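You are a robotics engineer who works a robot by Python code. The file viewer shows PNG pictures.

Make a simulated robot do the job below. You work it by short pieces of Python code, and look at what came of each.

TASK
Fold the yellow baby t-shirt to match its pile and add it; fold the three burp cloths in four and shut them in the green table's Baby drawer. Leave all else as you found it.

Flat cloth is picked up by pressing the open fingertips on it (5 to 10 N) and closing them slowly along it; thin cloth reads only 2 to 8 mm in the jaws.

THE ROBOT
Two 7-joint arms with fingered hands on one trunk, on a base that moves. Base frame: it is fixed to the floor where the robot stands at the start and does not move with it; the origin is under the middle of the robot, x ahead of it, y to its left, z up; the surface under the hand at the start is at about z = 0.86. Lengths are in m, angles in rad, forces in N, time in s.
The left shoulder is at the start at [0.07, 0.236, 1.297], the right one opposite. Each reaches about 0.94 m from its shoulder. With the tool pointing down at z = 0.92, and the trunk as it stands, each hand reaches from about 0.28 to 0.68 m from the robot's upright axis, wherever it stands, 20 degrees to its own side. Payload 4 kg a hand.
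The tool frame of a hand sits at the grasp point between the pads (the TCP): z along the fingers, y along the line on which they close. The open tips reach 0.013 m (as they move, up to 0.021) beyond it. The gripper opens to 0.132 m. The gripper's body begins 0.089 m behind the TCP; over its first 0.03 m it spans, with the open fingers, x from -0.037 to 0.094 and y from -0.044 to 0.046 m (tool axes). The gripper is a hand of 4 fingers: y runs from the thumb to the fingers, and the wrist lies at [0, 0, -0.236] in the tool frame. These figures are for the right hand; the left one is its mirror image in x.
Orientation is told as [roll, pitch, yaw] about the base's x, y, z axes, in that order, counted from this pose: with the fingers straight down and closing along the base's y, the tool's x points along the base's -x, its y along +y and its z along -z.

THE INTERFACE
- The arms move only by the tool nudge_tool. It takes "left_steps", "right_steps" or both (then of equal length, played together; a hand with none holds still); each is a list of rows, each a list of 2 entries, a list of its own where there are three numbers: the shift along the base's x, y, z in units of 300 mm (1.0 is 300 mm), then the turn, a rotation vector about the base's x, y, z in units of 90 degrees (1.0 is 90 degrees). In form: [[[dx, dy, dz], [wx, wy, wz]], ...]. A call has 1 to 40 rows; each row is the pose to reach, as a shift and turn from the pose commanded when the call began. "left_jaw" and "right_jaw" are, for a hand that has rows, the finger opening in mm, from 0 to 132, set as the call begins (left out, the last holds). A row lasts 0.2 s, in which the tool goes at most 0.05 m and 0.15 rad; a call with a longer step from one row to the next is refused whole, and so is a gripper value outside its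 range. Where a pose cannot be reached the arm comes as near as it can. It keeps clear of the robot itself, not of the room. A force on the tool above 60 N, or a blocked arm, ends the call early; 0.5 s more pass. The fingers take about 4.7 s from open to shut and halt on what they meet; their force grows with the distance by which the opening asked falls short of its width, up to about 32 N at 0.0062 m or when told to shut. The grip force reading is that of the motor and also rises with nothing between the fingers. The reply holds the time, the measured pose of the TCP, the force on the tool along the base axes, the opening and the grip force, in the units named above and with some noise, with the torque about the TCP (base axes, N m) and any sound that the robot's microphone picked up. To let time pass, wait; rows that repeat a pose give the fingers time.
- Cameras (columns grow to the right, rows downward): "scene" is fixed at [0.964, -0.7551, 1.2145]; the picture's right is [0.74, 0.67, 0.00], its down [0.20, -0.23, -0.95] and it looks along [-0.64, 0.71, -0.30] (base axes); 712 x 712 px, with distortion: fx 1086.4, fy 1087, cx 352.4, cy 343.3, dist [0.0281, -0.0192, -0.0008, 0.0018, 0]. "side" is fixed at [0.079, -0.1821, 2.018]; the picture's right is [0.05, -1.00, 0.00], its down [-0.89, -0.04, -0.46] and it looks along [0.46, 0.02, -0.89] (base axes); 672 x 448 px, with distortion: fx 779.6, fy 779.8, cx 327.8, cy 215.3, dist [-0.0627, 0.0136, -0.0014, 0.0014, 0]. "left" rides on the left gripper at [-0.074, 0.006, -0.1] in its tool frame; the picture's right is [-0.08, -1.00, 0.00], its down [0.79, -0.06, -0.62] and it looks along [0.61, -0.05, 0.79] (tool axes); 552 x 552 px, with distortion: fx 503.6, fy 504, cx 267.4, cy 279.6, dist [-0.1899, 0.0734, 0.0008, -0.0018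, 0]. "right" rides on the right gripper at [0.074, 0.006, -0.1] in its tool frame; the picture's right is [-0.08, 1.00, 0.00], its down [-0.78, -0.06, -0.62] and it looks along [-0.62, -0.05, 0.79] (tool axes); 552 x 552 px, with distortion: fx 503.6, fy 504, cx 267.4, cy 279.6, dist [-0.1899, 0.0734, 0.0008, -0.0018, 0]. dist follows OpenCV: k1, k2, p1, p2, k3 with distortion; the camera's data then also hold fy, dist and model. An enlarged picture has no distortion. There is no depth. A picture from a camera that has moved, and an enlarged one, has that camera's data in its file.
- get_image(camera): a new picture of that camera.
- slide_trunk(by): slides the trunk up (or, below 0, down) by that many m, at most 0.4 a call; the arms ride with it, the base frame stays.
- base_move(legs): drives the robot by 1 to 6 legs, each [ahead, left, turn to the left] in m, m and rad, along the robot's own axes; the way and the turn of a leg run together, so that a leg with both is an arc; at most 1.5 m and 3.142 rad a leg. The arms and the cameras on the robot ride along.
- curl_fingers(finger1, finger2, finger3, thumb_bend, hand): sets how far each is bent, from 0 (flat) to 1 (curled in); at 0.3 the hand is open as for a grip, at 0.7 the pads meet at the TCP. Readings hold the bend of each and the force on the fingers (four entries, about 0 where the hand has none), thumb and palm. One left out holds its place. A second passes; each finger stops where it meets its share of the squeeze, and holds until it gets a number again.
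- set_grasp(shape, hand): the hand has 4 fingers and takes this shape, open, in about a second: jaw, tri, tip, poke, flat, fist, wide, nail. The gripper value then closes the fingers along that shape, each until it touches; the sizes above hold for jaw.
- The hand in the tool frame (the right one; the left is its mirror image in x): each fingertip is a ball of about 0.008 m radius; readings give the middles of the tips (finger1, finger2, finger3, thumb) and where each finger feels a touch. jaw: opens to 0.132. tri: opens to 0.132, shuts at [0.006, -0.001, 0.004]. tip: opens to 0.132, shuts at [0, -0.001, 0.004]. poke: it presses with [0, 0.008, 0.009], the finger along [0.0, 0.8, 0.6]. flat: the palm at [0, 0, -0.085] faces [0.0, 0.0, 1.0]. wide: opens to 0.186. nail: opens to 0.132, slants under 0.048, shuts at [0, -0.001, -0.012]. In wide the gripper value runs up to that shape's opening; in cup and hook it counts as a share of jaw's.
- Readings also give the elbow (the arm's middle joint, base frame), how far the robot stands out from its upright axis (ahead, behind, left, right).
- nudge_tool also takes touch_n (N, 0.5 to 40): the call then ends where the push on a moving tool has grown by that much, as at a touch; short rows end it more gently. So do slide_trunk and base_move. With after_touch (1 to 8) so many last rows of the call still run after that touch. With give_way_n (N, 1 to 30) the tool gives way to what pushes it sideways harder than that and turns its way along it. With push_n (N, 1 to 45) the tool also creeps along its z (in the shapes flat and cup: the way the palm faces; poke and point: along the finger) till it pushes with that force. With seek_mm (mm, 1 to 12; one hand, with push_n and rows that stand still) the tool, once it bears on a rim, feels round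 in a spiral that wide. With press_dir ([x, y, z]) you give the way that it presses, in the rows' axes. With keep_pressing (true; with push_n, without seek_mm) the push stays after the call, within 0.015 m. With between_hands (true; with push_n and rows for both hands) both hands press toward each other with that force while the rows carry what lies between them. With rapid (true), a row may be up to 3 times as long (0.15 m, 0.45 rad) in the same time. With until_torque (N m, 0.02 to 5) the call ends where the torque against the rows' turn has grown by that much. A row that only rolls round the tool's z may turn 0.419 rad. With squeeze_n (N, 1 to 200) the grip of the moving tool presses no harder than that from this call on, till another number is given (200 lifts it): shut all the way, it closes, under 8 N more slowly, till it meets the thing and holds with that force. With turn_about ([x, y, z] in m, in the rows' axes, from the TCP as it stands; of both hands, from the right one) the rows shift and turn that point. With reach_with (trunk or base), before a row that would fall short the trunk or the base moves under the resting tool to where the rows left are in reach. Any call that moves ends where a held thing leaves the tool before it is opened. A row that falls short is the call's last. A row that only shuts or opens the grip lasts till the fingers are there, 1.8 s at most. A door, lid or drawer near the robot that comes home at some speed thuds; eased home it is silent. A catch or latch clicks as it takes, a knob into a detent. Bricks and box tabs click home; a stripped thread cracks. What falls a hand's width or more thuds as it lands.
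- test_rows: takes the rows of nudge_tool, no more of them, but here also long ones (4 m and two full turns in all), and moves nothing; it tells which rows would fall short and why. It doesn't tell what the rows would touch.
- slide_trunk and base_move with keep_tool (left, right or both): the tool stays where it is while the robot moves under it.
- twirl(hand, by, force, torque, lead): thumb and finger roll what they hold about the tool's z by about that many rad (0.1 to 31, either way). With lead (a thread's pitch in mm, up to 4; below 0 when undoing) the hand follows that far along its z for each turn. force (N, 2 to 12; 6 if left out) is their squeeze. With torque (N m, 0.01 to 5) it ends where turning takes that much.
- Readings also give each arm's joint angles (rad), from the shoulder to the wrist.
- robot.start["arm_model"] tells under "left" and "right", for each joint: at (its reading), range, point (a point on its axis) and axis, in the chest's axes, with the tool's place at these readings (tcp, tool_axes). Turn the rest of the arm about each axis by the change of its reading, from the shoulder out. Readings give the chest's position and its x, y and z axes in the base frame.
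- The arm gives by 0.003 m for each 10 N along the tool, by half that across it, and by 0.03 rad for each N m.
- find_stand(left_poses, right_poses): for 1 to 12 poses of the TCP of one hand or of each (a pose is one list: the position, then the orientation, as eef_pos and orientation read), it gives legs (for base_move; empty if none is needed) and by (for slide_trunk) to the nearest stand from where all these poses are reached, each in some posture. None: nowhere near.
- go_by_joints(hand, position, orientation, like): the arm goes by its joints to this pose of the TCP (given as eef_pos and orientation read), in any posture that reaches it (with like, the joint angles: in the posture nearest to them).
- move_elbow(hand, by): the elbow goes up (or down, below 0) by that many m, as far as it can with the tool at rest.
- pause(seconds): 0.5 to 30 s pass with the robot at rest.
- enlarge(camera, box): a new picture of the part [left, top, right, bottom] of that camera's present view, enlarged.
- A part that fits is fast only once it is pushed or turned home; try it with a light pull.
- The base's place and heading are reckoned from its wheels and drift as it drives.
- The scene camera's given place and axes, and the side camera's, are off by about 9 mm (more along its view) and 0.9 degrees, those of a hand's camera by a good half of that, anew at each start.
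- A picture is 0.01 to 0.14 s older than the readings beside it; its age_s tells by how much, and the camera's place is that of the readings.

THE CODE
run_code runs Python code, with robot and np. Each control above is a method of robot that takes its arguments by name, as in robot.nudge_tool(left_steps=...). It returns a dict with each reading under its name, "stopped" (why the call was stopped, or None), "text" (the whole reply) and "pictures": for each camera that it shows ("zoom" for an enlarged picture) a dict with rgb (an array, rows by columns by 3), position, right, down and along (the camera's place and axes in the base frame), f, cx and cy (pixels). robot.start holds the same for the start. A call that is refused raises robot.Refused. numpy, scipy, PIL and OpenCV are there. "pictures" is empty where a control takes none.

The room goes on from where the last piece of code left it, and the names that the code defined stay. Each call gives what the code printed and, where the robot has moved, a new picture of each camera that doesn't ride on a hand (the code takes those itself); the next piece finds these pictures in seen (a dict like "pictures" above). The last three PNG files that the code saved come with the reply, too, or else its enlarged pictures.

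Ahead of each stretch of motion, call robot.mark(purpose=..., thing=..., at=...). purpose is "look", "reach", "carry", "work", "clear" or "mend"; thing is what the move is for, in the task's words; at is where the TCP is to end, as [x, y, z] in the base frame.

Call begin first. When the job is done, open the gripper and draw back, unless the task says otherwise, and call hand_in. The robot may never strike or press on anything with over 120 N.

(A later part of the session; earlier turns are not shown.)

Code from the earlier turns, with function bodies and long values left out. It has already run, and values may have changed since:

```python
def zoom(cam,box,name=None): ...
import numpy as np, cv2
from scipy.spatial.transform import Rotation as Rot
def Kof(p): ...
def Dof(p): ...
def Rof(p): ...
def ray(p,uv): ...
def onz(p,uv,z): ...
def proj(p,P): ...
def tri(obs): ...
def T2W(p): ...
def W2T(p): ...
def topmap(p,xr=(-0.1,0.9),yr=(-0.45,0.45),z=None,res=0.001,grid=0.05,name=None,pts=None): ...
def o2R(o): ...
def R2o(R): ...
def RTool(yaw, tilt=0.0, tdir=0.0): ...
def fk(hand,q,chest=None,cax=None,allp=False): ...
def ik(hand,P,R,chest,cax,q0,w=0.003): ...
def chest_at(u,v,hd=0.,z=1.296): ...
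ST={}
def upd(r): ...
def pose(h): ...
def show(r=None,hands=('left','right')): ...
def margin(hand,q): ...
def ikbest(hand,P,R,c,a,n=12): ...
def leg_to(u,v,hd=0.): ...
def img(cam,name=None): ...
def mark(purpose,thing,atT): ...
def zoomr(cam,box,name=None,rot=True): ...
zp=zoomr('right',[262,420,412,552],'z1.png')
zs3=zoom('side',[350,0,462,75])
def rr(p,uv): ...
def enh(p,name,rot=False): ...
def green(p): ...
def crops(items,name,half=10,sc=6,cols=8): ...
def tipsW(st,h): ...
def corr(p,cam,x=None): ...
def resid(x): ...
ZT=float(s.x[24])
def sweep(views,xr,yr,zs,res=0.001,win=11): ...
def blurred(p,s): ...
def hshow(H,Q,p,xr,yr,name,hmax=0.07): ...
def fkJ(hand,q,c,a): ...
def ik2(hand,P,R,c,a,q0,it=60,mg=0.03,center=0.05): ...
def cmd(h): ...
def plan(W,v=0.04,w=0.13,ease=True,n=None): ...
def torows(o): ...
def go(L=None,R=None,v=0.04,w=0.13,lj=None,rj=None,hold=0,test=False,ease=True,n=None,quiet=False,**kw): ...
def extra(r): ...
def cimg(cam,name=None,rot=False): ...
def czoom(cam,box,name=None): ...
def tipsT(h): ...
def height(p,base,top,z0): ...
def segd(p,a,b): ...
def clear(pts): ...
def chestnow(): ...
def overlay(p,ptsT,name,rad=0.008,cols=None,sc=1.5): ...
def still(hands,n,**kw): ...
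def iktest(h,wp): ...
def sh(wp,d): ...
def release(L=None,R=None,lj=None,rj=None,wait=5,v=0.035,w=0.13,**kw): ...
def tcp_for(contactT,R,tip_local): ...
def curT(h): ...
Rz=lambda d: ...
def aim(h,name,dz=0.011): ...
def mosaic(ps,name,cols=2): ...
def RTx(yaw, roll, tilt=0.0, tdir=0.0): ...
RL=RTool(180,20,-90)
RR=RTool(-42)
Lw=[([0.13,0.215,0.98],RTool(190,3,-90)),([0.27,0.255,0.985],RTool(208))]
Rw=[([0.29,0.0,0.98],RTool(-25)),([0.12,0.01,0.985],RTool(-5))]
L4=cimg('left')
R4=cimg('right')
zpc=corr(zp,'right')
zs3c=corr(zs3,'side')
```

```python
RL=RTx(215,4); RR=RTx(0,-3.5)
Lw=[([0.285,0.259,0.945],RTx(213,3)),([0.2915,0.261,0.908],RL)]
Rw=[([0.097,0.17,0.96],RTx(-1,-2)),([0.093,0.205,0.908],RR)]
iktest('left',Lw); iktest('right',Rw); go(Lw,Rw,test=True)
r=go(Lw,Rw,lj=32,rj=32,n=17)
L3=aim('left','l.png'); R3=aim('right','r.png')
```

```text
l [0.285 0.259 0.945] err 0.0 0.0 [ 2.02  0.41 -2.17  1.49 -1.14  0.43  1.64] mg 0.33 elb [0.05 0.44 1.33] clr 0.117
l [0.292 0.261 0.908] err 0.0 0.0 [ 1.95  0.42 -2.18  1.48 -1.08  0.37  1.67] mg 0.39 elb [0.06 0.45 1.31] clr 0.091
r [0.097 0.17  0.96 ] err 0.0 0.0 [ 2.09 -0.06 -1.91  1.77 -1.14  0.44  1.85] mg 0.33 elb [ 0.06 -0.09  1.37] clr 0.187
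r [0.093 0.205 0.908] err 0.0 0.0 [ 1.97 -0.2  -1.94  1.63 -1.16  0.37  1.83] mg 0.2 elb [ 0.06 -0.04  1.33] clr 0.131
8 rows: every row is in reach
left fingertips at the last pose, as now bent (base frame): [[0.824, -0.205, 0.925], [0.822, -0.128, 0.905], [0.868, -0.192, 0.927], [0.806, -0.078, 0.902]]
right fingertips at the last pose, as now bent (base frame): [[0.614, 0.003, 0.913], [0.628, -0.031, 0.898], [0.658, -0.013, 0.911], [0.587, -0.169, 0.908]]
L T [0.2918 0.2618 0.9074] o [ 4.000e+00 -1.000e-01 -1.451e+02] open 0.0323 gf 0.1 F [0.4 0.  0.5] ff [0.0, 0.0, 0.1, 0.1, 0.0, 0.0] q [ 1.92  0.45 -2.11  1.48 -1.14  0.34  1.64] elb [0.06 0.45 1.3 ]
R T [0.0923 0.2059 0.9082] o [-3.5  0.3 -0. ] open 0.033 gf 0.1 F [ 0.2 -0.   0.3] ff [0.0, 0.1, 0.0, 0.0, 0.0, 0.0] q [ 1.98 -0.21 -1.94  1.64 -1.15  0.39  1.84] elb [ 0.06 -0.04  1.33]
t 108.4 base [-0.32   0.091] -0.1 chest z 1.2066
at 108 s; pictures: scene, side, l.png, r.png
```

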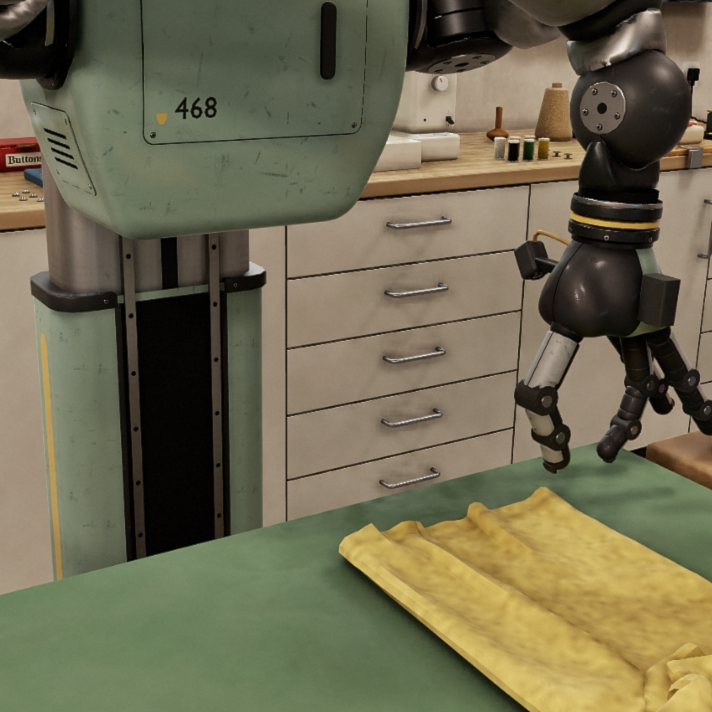

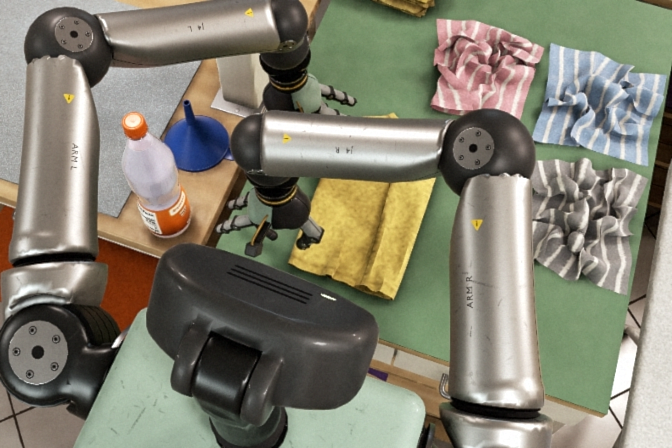

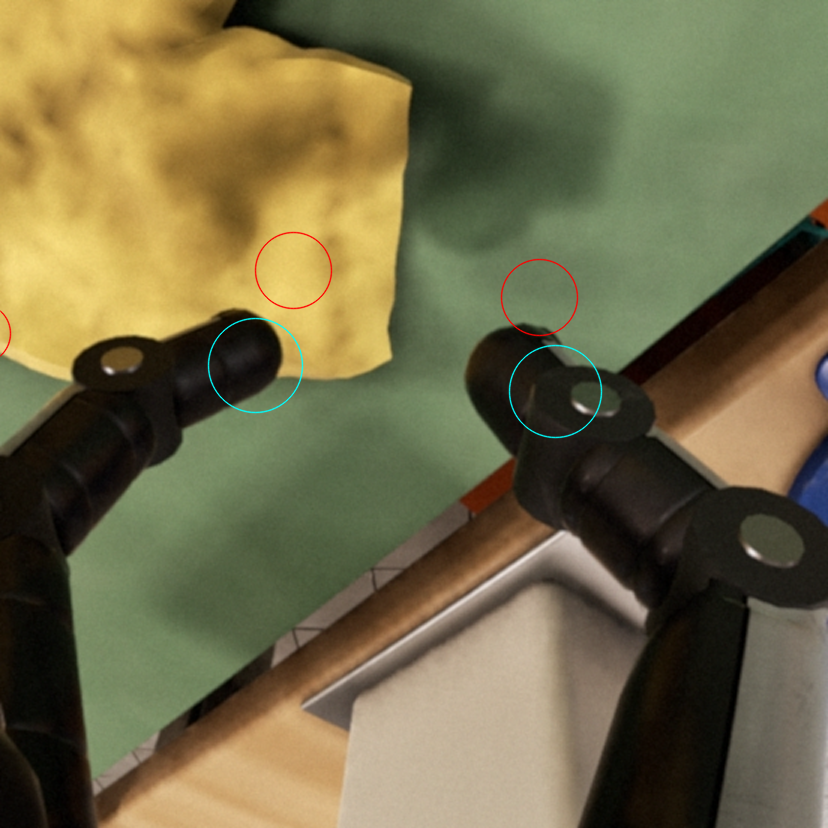

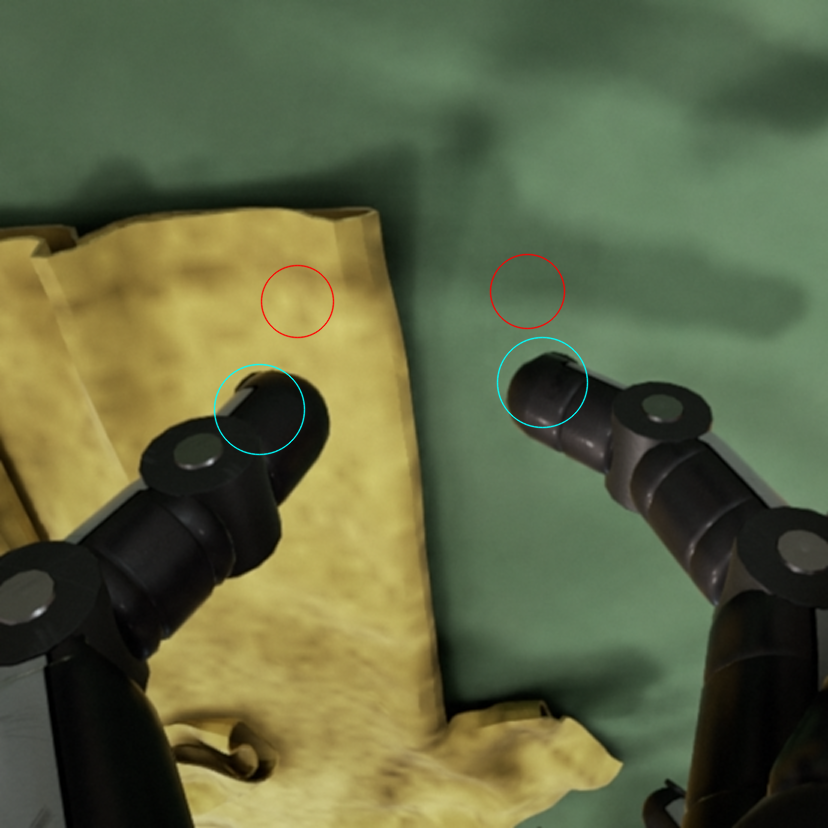

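```python
r=go([([0.294,0.258,0.879],RL)],[([0.092,0.199,0.877],RR)],v=0.02,quiet=True)
r=still(['left','right'],4,push_n=6)
L3=cimg('left'); R3=cimg('right')
r=still(['left','right'],6,push_n=6,left_jaw=0,right_jaw=0,squeeze_n=10)
print(ST['left_fingertips'],ST['right_fingertips'])
mark("work","yellow baby t-shirt",[0.292,0.06,0.895])
r=go([([0.293,0.255,0.894],RL)],[([0.092,0.196,0.889],RR)],v=0.012)
L4=cimg('left'); R4=cimg('right'); mosaic([L3,R3,L4,R4],'h.png')
```

```text
L T [0.2939 0.2579 0.8769] o [ 3.90e+00  1.00e-01 -1.45e+02] open 0.0323 gf 0.0 F [-0.6  1.1  5.7] ff [0.0, 0.0, 0.0, 0.0, 5.7, 0.0] q [ 1.87  0.42 -2.14  1.45 -1.08  0.31  1.65] elb [0.07 0.45 1.29]
R T [0.0923 0.1985 0.8731] o [-3.4  0.2  0.1] open 0.0337 gf 0.2 F [0.1 1.1 4.6] ff [0.0, 4.4, 0.0, 0.0, 0.0, 0.0] q [ 1.92 -0.2  -1.99  1.65 -1.12  0.32  1.84] elb [ 0.07 -0.05  1.31]
t 111.2 base [-0.32   0.091] -0.0 chest z 1.2069
left joints allow a turn about the tool's z of: [4.887, -1.396]
right joints allow a turn about the tool's z of: [1.222, -1.92]
L T [0.2944 0.2572 0.8771] o [   4.1    0.  -145. ] open 0.0 gf 9.8 F [-0.6 -0.2  5.9] ff [0.0, 0.0, 0.1, 0.0, 2.8, 0.0] q [ 1.87  0.42 -2.14  1.45 -1.08  0.31  1.65] elb [0.07 0.45 1.29]
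R T [0.0923 0.1983 0.8731] o [-3.5  0.2  0.1] open 0.0 gf 9.9 F [-0.1  0.8  4.5] ff [0.4, 0.5, 0.5, 0.0, 0.0, 0.0] q [ 1.92 -0.21 -1.99  1.65 -1.12  0.32  1.84] elb [ 0.07 -0.05  1.31]
t 115.1 base [-0.32   0.091] -0.1 chest z 1.2067
left joints allow a turn about the tool's z of: [4.887, -1.396]
right joints allow a turn about the tool's z of: [1.222, -1.92]
[[-0.023, 0.0884, -0.0015], [0.0003, 0.0032, 0.0066], [0.0231, 0.0788, 0.003], [-0.0006, -0.0142, 0.0043]] [[0.0234, 0.0794, 0.0036], [0.0002, 0.0069, 0.0062], [-0.023, 0.0787, 0.0034], [0.0005, -0.0099, 0.004]]
L T [0.2924 0.2557 0.893 ] o [ 4.100e+00 -1.000e-01 -1.451e+02] open 0.0 gf 10.1 F [0.2 0.4 0.2] ff [0.0, 0.0, 0.0, 0.0, 0.0, 0.0] q [ 1.89  0.43 -2.12  1.47 -1.11  0.32  1.66] elb [0.06 0.45 1.3 ]
R T [0.0922 0.1956 0.888 ] o [-3.7 -0.1 -0. ] open 0.0 gf 9.7 F [ 0.2  0.2 -0.1] ff [0.0, 0.0, 0.0, 0.1, 0.1, 0.0] q [ 1.94 -0.19 -1.96  1.67 -1.14  0.33  1.85] elb [ 0.07 -0.05  1.32]
t 116.5 base [-0.32   0.091] -0.1 chest z 1.2064
at 117 s; pictures: scene, side, h.png
```

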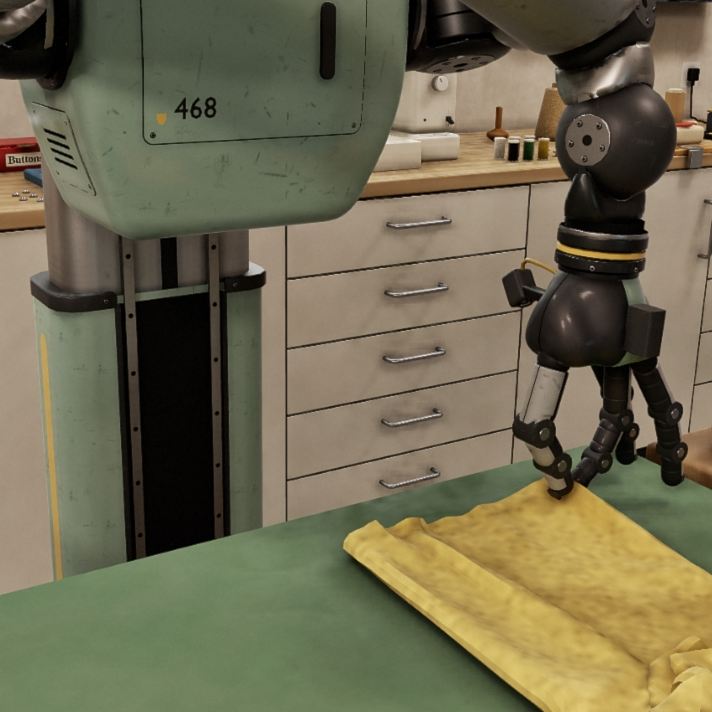

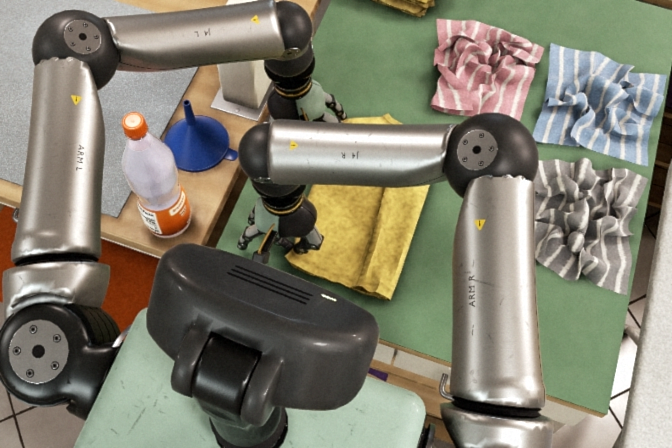

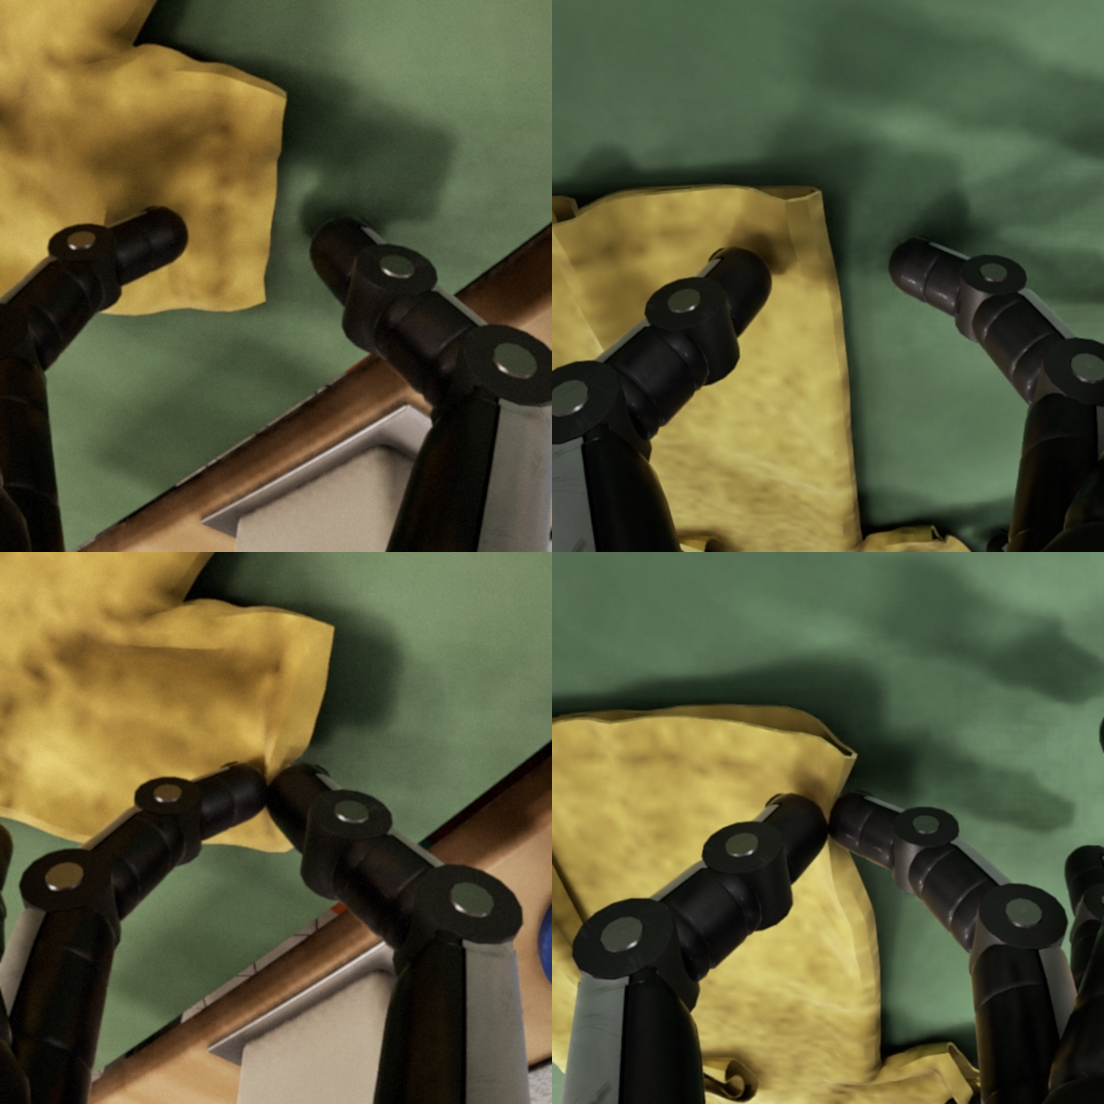

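```python
Lw=[([0.294,0.226,0.934],RTx(200,3)),([0.295,0.163,0.959],RTool(180)),([0.295,0.10,0.941],RTool(160)),([0.295,0.068,0.905],RTool(146))]
Rw=[([0.091,0.185,0.902],RTool(0,3,90)),([0.091,0.165,0.909],RTool(0,11,90)),([0.091,0.145,0.903],RTool(0,18,90)),([0.091,0.132,0.889],RTool(0,22,90))]
iktest('left',Lw); iktest('right',Rw); go(Lw,Rw,test=True,v=0.017,w=0.1)
r=go(Lw,Rw,v=0.017,w=0.1); extra(r)
L4=cimg('left'); R4=cimg('right'); mosaic([L4,R4],'h.png')
topmap(czoom('side',[260,90,520,330]),xr=(0.03,0.44),yr=(-0.13,0.31),res=0.0005,z=ZT+0.004,name='m1.png',grid=0.02);
```

```text
l [0.294 0.226 0.934] err 0.0 0.0 [ 1.97  0.33 -2.15  1.41 -1.14  0.45  1.43] mg 0.33 elb [0.07 0.42 1.32] clr 0.116
l [0.295 0.163 0.959] err 0.0 0.0 [ 2.02  0.11 -2.2   1.29 -1.14  0.58  1.16] mg 0.33 elb [0.07 0.34 1.34] clr 0.149
l [0.295 0.1   0.941] err 0.0 0.0 [ 1.99 -0.05 -2.24  1.18 -1.08  0.64  0.9 ] mg 0.33 elb [0.07 0.29 1.33] clr 0.16
l [0.295 0.068 0.905] err 0.0 0.0 [ 1.89 -0.14 -2.22  1.07 -1.09  0.6   0.65] mg 0.26 elb [0.08 0.26 1.29] clr 0.153
r [0.091 0.185 0.902] err 0.0 0.0 [ 1.94 -0.04 -1.93  1.8  -1.07  0.26  1.85] mg 0.36 elb [ 0.08 -0.1   1.32] clr 0.175
r [0.091 0.165 0.909] err 0.0 0.0 [ 1.92  0.14 -1.92  1.95 -0.98  0.17  1.83] mg 0.48 elb [ 0.08 -0.16  1.32] clr 0.225
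r [0.091 0.145 0.903] err 0.0 0.0 [ 1.88  0.31 -1.94  2.05 -0.89  0.08  1.75] mg 0.46 elb [ 0.08 -0.22  1.3 ] clr 0.268
r [0.091 0.132 0.889] err 0.0 0.0 [ 1.83  0.4  -1.97  2.09 -0.82  0.03  1.68] mg 0.42 elb [ 0.07 -0.25  1.28] clr 0.292
16 rows: every row is in reach
left fingertips at the last pose, as now bent (base frame): [[0.678, -0.329, 0.905], [0.759, -0.292, 0.899], [0.716, -0.358, 0.902], [0.773, -0.281, 0.901]]
right fingertips at the last pose, as now bent (base frame): [[0.584, -0.092, 0.914], [0.588, -0.161, 0.886], [0.628, -0.106, 0.916], [0.583, -0.177, 0.881]]
L T [0.295  0.0676 0.9044] o [-1.000e-01  3.000e-01  1.464e+02] open 0.0 gf 9.7 F [ 0.1 -0.1 -0.1] ff [0.0, 0.0, 0.1, 0.1, 0.0, 0.0] q [ 1.93 -0.13 -2.27  1.14 -1.01  0.62  0.73] elb [0.07 0.26 1.31]
R T [0.0911 0.1326 0.8893] o [22.   0.  -0.1] open 0.0 gf 10.4 F [ 0.1 -0.3  0. ] ff [0.0, 0.1, 0.0, 0.0, 0.0, 0.1] q [ 1.83  0.39 -1.96  2.1  -0.82  0.02  1.7 ] elb [ 0.07 -0.25  1.28]
t 124.6 base [-0.32   0.091] -0.1 chest z 1.2062
left joints allow a turn about the tool's z of: [4.014, -2.618]
right joints allow a turn about the tool's z of: [1.396, -4.887]
at 125 s; pictures: scene, side, h.png, m1.png
```

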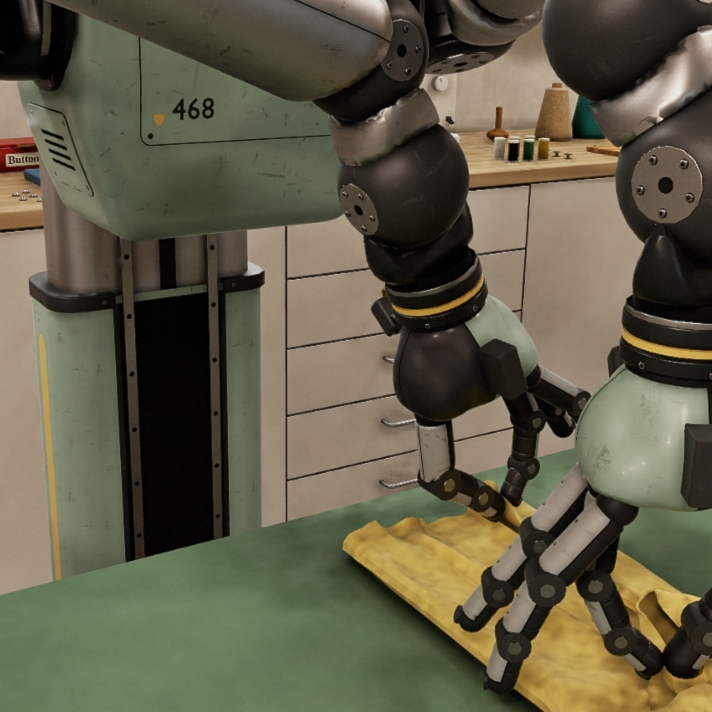

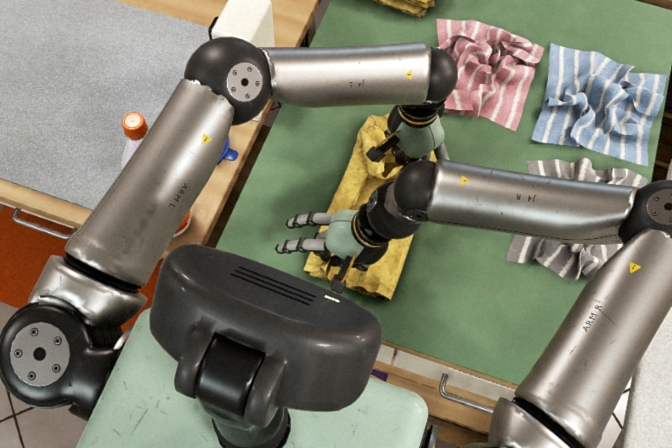

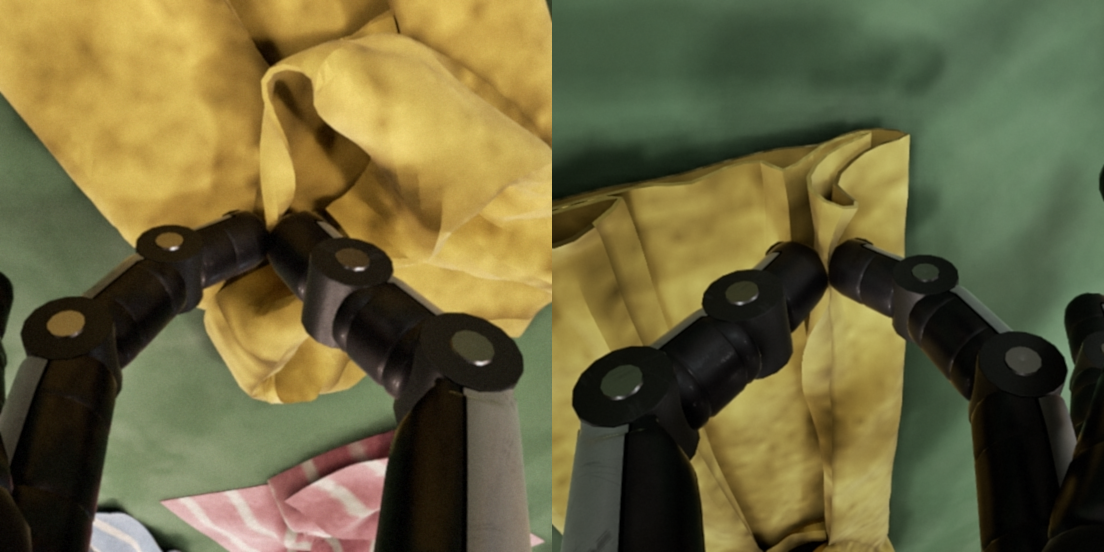

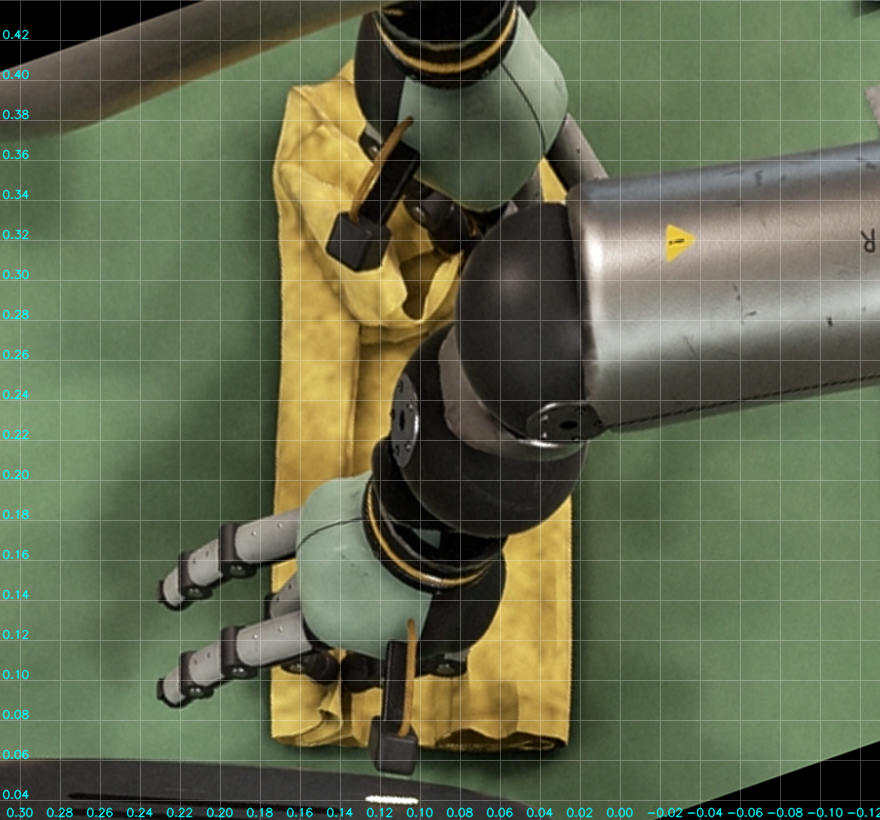

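```python
RL=RTool(150); RR=RTool(0,10,90)
r=go([([0.294,0.054,0.893],RL)],[([0.091,0.123,0.882],RR)],v=0.01,w=0.07,quiet=True)
mark("clear","yellow baby t-shirt",[0.30,0.06,0.95])
Lw=[([0.290,0.047,0.891],RL),([0.286,0.039,0.890],RL),([0.282,0.030,0.894],RL),([0.285,0.04,0.945],RL)]
Rw=[([0.091,0.116,0.882],RTool(0,6,90)),([0.091,0.108,0.882],RTool(0,3,90)),([0.091,0.097,0.886],RTool(0)),([0.093,0.085,0.935],RTool(0))]
r=go(Lw,Rw,v=0.006,lj=34,rj=34,n=14)
L4=cimg('left'); R4=cimg('right'); mosaic([L4,R4],'h.png')
```

```text
L T [0.2846 0.0397 0.9456] o [  0.    0.  149.8] open 0.034 gf 0.2 F [0.4 0.4 0.3] ff [0.1, 0.0, 0.1, 0.0, 0.0, 0.0] q [ 1.95 -0.17 -2.14  1.06 -1.18  0.63  0.72] elb [0.07 0.24 1.32]
R T [0.093  0.0848 0.9349] o [0.2 0.3 0.1] open 0.034 gf 0.1 F [0.3 0.3 0.2] ff [0.0, 0.0, 0.1, 0.1, 0.0, 0.0] q [ 2.03  0.2  -1.93  2.02 -1.13  0.3   1.81] elb [ 0.07 -0.18  1.35]
t 133.1 base [-0.32   0.091] -0.1 chest z 1.2069
at 133 s; pictures: scene, side, h.png
```

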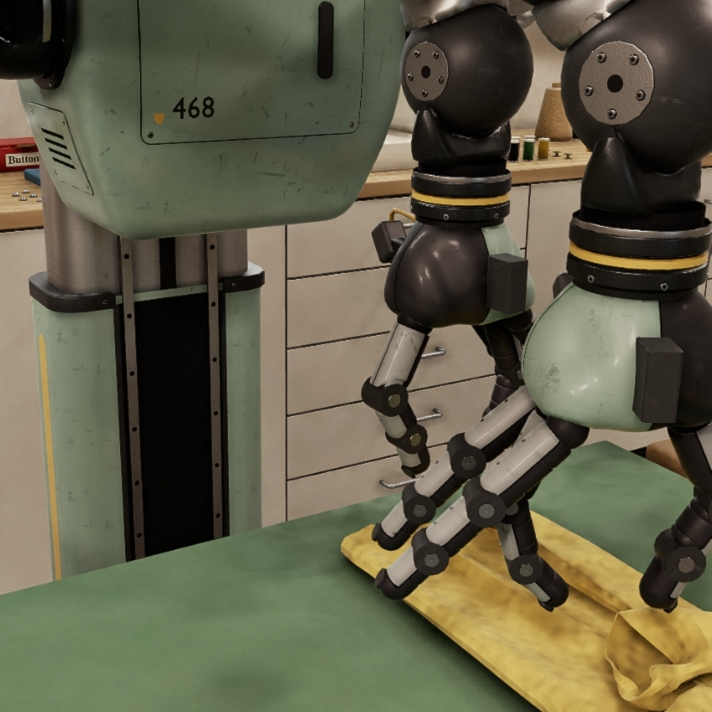

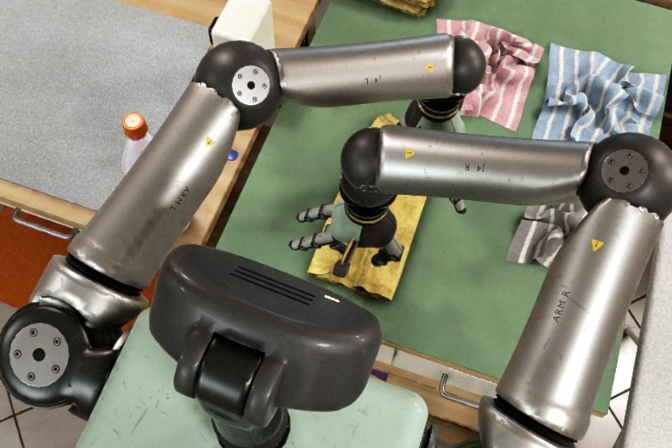

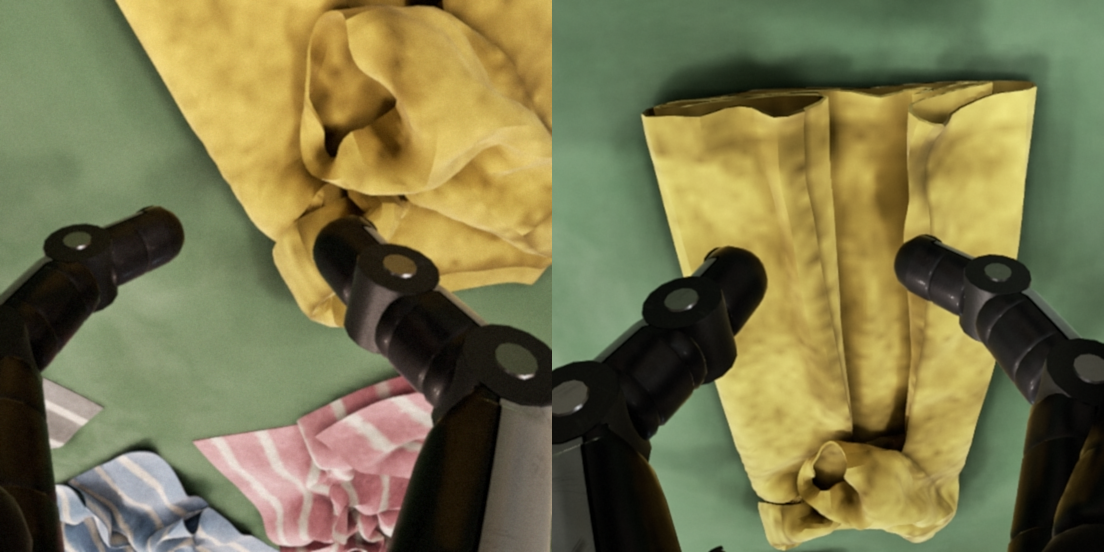

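```python
zr=czoom('right',[80,70,500,552])
topmap(zr,xr=(0.03,0.44),yr=(-0.03,0.22),res=0.0005,z=ZT+0.008,name='m1.png',grid=0.02)
C=cimg('scene')
X,res=tri([(C,(612,616)),(L4,(320,12))]); print(np.round(W2T(X),4),res)
zc=czoom('scene',[560,570,712,712],'z1.png')
```

```text
[0.2508 0.0787 0.8929] [np.float64(0.005664054579765091), np.float64(0.0056640545797652245)]
at 133 s; pictures: m1.png, z1.png
```

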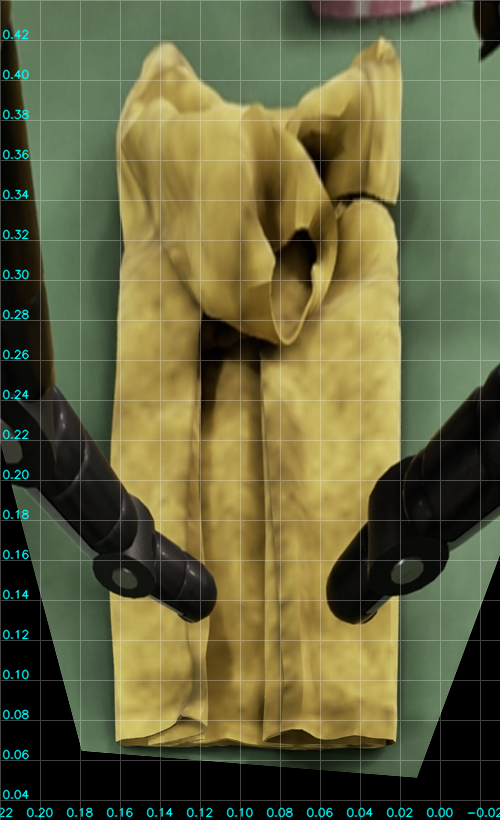

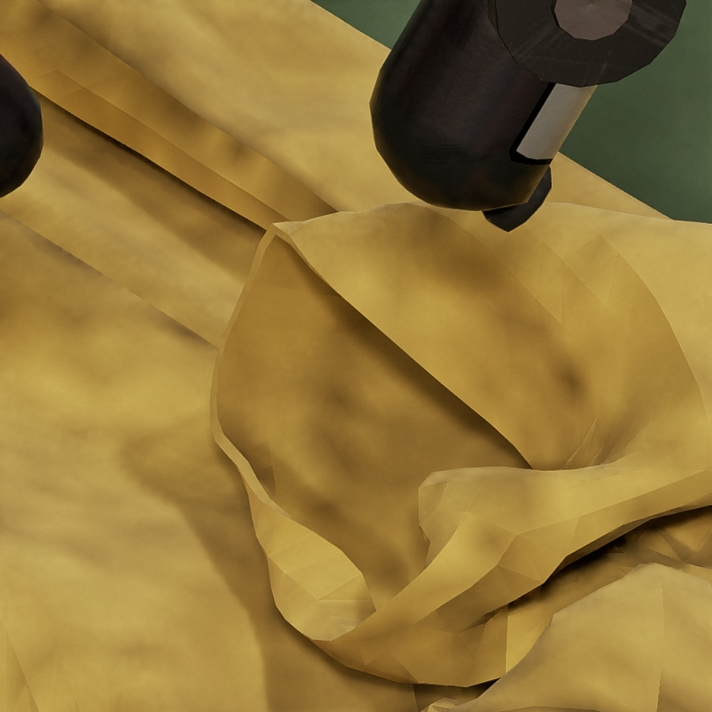

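```python
r=upd(robot.curl_fingers(hand='left',finger1=0.6,finger3=0.6)); print(ST['left_fingertips'],ST['left_bend'])
def RLean(yaw,roll,lean,ldir): return RTool(yaw,lean,ldir)@Rot.from_euler('x',np.radians(-roll)).as_matrix()
RHr=RLean(90,-5,12,90); RHl=RLean(90,-5,12,-90)
mark("work","yellow baby t-shirt",[0.283,0.095,0.885])
Lw=[([0.284,0.10,0.935],RTool(172)),([0.283,0.095,0.893],RTool(175))]
Rw=[([0.078,0.05,0.93],RLean(55,-3,7,90)),([0.071,0.042,0.915],RHr)]
r=go(Lw,Rw,v=0.025)
r=still(['left'],7,push_n=8)
L4=cimg('left'); R4=aim('right','r.png')
```

```text
[[-0.0224, 0.0842, 0.0014], [-0.0002, 0.0249, 0.0043], [0.0233, 0.0854, 0.0014], [0.0005, -0.0275, 0.0035]] [0.21, 0.6, 0.18, 0.6]
L T [0.2829 0.0952 0.8933] o [0.00e+00 1.00e-01 1.75e+02] open 0.0525 gf 0.1 F [0.1 0.8 0.5] ff [0.0, 0.0, 0.0, 0.0, 0.1, 0.0] q [ 1.84  0.   -2.08  1.2  -1.18  0.43  1.12] elb [0.09 0.3  1.29]
R T [0.071  0.042  0.9147] o [ -5.1 -12.4  90. ] open 0.034 gf 0.1 F [0.3 0.1 0.2] ff [0.0, 0.0, 0.0, 0.0, 0.1, 0.1] q [ 2.09  0.46 -2.1   2.33 -0.87  0.02  0.24] elb [ 0.04 -0.27  1.35]
t 137.6 base [-0.32   0.091] -0.1 chest z 1.2064
L T [0.283  0.0951 0.8808] o [-1.000e-01  2.000e-01  1.751e+02] open 0.0416 gf 0.0 F [0.  0.6 5.7] ff [0.0, 0.0, 0.0, 0.0, 0.0, 0.0] q [ 1.82  0.   -2.09  1.19 -1.17  0.41  1.12] elb [0.09 0.3  1.28]
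t 139.5 base [-0.32   0.091] -0.1 chest z 1.2063
left joints allow a turn about the tool's z of: [4.363, -1.92]
at 140 s; pictures: scene, side, r.png
```

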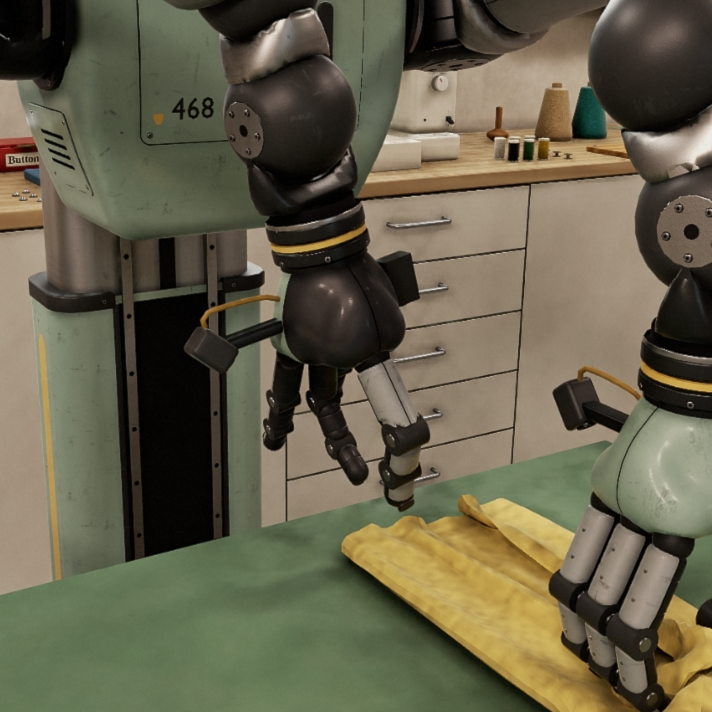

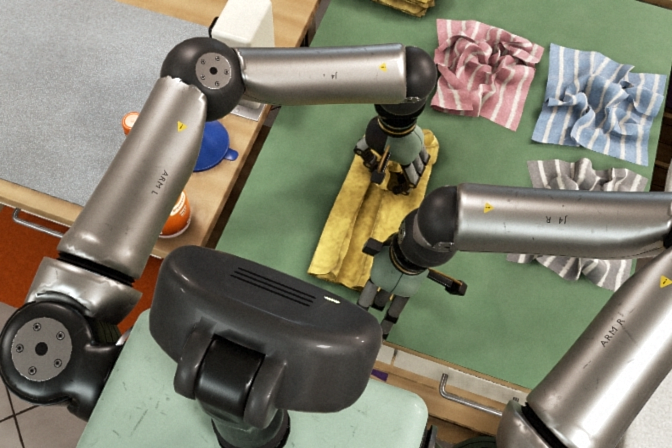

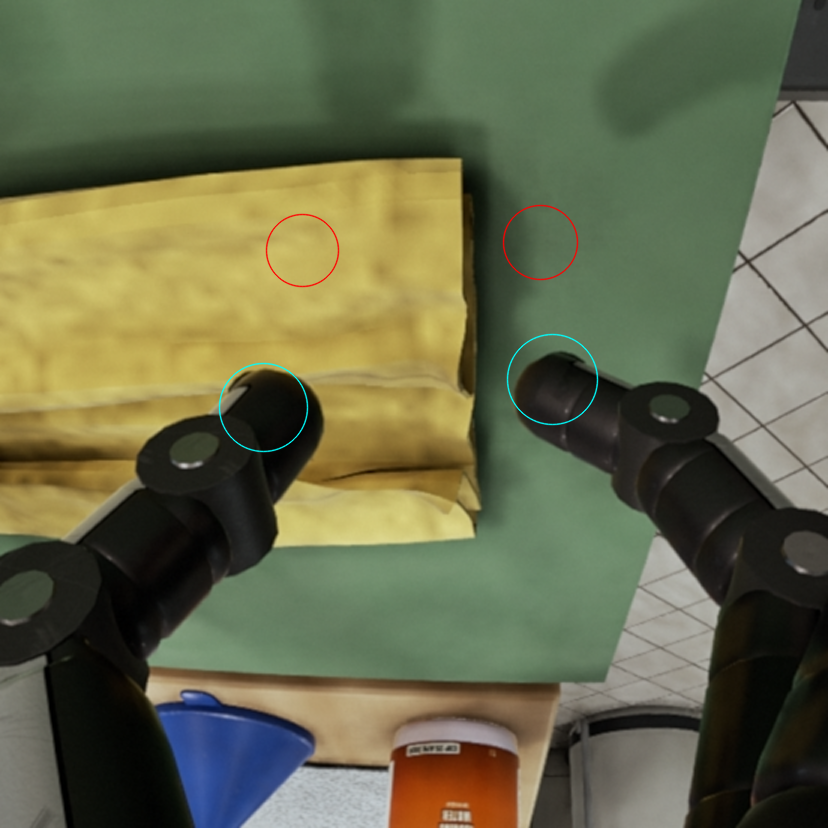

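```python
print('hem by right cam',np.round(W2T(onz(R4,[[461/1.5,158/1.5],[474/1.5,538/1.5]],ZT+0.008)),4))
Lw=[([0.283,0.10,0.925],RTool(172)),([0.19,0.17,0.96],RLean(130,-2,6,-90)),([0.075,0.148,0.935],RHl),([0.066,0.143,0.912],RHl)]
iktest('left',Lw); go(Lw,test=True)
mark("reach","yellow baby t-shirt",[0.066,0.143,0.877])
r=go(Lw,lj=34,n=15); print(ST['left_fingertips'])
L4=aim('left','l.png',dz=0.014)
topmap(czoom('side',[260,90,520,330]),xr=(0.03,0.44),yr=(-0.13,0.31),res=0.0005,z=ZT+0.006,name='m1.png',grid=0.02);
```

```text
hem by right cam [[0.0624 0.024  0.8654]
 [0.0637 0.1687 0.8654]]
l [0.283 0.1   0.925] err 0.0 0.0 [ 1.93 -0.01 -2.15  1.22 -1.14  0.54  1.1 ] mg 0.33 elb [0.08 0.3  1.31] clr 0.144
l [0.19 0.17 0.96] err 0.0 0.0 [ 2.15  0.36 -2.15  1.86 -0.99  0.4   0.6 ] mg 0.42 elb [0.04 0.43 1.37] clr 0.156
l [0.075 0.148 0.935] err 0.0 0.0 [ 2.16  0.48 -2.12  2.32 -0.85  0.09  0.22] mg 0.19 elb [0.02 0.46 1.37] clr 0.139
l [0.066 0.143 0.912] err 0.0 0.0 [ 2.09  0.45 -2.12  2.33 -0.86  0.01  0.23] mg 0.19 elb [0.04 0.46 1.35] clr 0.123
15 rows: every row is in reach
left fingertips at the last pose, as now bent (base frame): [[0.547, -0.125, 0.899], [0.54, -0.147, 0.904], [0.533, -0.168, 0.908], [0.59, -0.16, 0.91]]
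L T [0.0662 0.1426 0.9104] o [-4.7 12.  90.3] open 0.0347 gf 0.1 F [0.3 0.4 0.1] ff [0.0, 0.1, 0.0, 0.1, 0.0, 0.1] q [ 2.05  0.48 -2.07  2.33 -0.91  0.    0.24] elb [0.04 0.46 1.34]
t 143.9 base [-0.32   0.091] -0.1 chest z 1.2075
[[-0.0233, 0.1027, -0.0122], [-0.0002, 0.0249, 0.0043], [0.0229, 0.1032, -0.0122], [0.0003, -0.0264, 0.004]]
at 144 s; pictures: scene, side, l.png, m1.png
```

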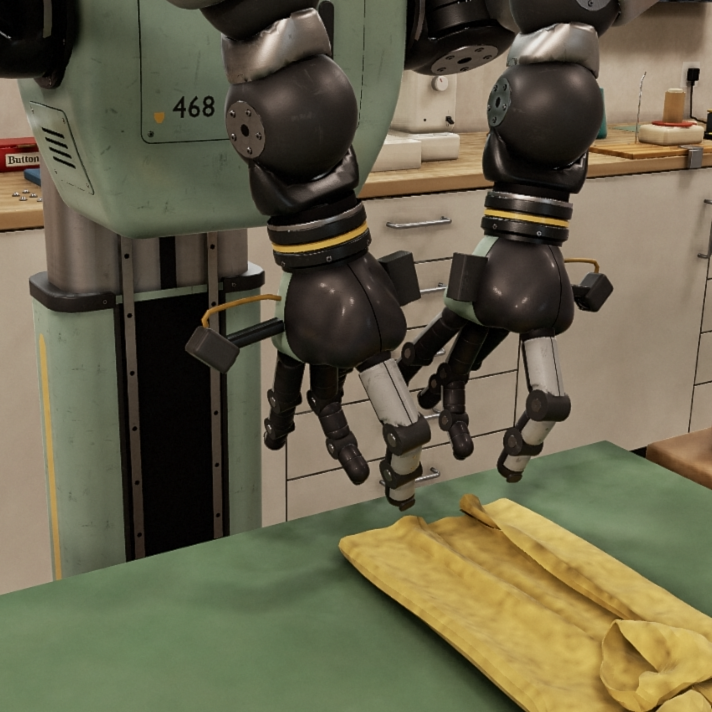

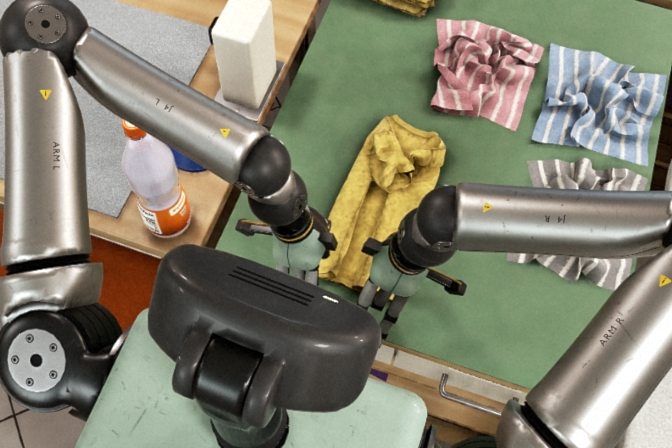

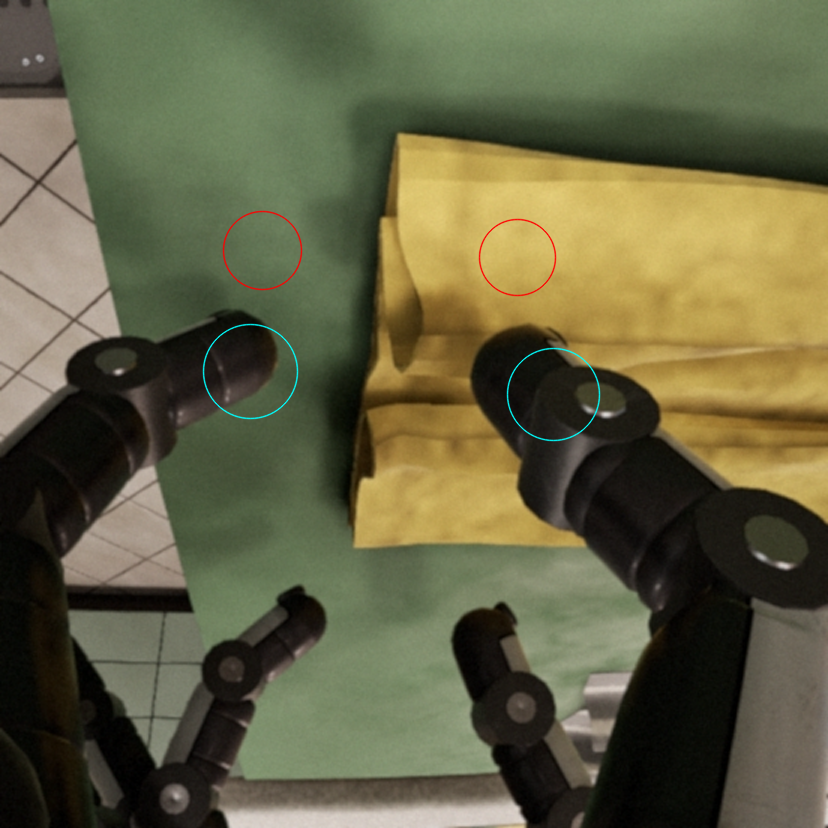

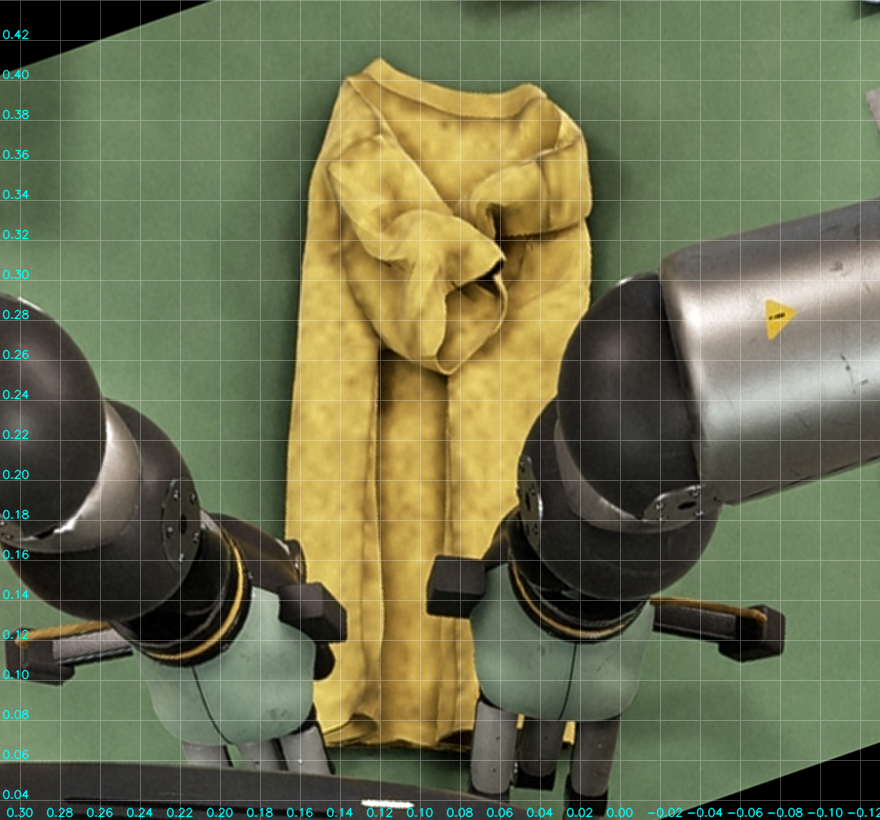

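```python
r=go([([0.071,0.144,0.881],RHl)],[([0.067,0.042,0.879],RHr)],v=0.02,quiet=True)
r=still(['left','right'],4,push_n=6,press_dir=[0,0,-1])
L3=cimg('left'); R3=cimg('right')
r=still(['left','right'],6,push_n=6,press_dir=[0,0,-1],left_jaw=0,right_jaw=0,squeeze_n=9)
print(ST['left_fingertips'],ST['right_fingertips'])
mark("work","yellow baby t-shirt",[0.375,0.135,0.895])
r=go([([0.075,0.144,0.90],RHl)],[([0.071,0.042,0.897],RHr)],v=0.014)
L4=cimg('left'); R4=cimg('right'); mosaic([L3,R3,L4,R4],'h.png')
```

```text
L T [0.0706 0.1437 0.8766] o [-4.8 12.2 90.2] open 0.035 gf 0.1 F [-0.8  0.7  5.7] ff [0.0, 5.6, 0.1, 0.0, 0.0, 0.0] q [ 1.97  0.46 -2.12  2.29 -0.88 -0.08  0.18] elb [0.05 0.46 1.32]
R T [0.0662 0.0426 0.8747] o [ -5.2 -12.1  90.4] open 0.0343 gf 0.1 F [-0.6  0.   6. ] ff [0.0, 5.7, 0.0, 0.0, 0.0, 0.0] q [ 2.    0.42 -2.16  2.31 -0.83 -0.09  0.2 ] elb [ 0.05 -0.26  1.33]
t 146.5 base [-0.32   0.091] -0.1 chest z 1.2072
left joints allow a turn about the tool's z of: [3.142, -2.793]
right joints allow a turn about the tool's z of: [2.793, -3.316]
L T [0.0716 0.1435 0.8772] o [-5.2 12.4 89.6] open 0.0 gf 9.0 F [-0.6 -0.2  5.2] ff [0.0, 0.1, 0.0, 0.0, 0.1, 0.0] q [ 1.97  0.47 -2.11  2.3  -0.88 -0.09  0.17] elb [0.05 0.46 1.32]
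R T [0.0665 0.0427 0.8745] o [ -5.6 -12.2  90.4] open 0.0 gf 9.4 F [0.3 0.4 4.7] ff [0.1, 0.1, 0.0, 0.0, 0.0, 0.0] q [ 2.    0.42 -2.16  2.31 -0.83 -0.1   0.21] elb [ 0.05 -0.26  1.33]
t 150.4 base [-0.32   0.091] -0.1 chest z 1.207
left joints allow a turn about the tool's z of: [3.142, -2.793]
right joints allow a turn about the tool's z of: [2.793, -3.316]
[[-0.0228, 0.0817, 0.0022], [0.0, 0.0073, 0.0054], [0.0229, 0.0795, 0.004], [0.0005, -0.0113, 0.0044]] [[0.0233, 0.086, 0.0004], [0.0002, 0.0076, 0.0058], [-0.0232, 0.0781, 0.0043], [-0.0001, -0.0115, 0.0038]]
L T [0.075  0.1443 0.9   ] o [-4.9 11.7 90.2] open 0.0 gf 4.0 F [ 0.2  0.8 -0.2] ff [0.0, 0.1, 0.0, 0.1, 0.0, 0.1] q [ 2.02  0.47 -2.08  2.3  -0.92 -0.02  0.2 ] elb [0.05 0.46 1.33]
R T [0.0715 0.0411 0.8962] o [ -4.5 -11.6  89.7] open 0.0 gf 4.2 F [ 0.2 -0.   0. ] ff [0.0, 0.0, 0.1, 0.0, 0.0, 0.0] q [ 2.05  0.44 -2.13  2.3  -0.86 -0.01  0.23] elb [ 0.05 -0.27  1.34]
t 151.7 base [-0.32   0.091] -0.1 chest z 1.2069
at 152 s; pictures: scene, side, h.png
```

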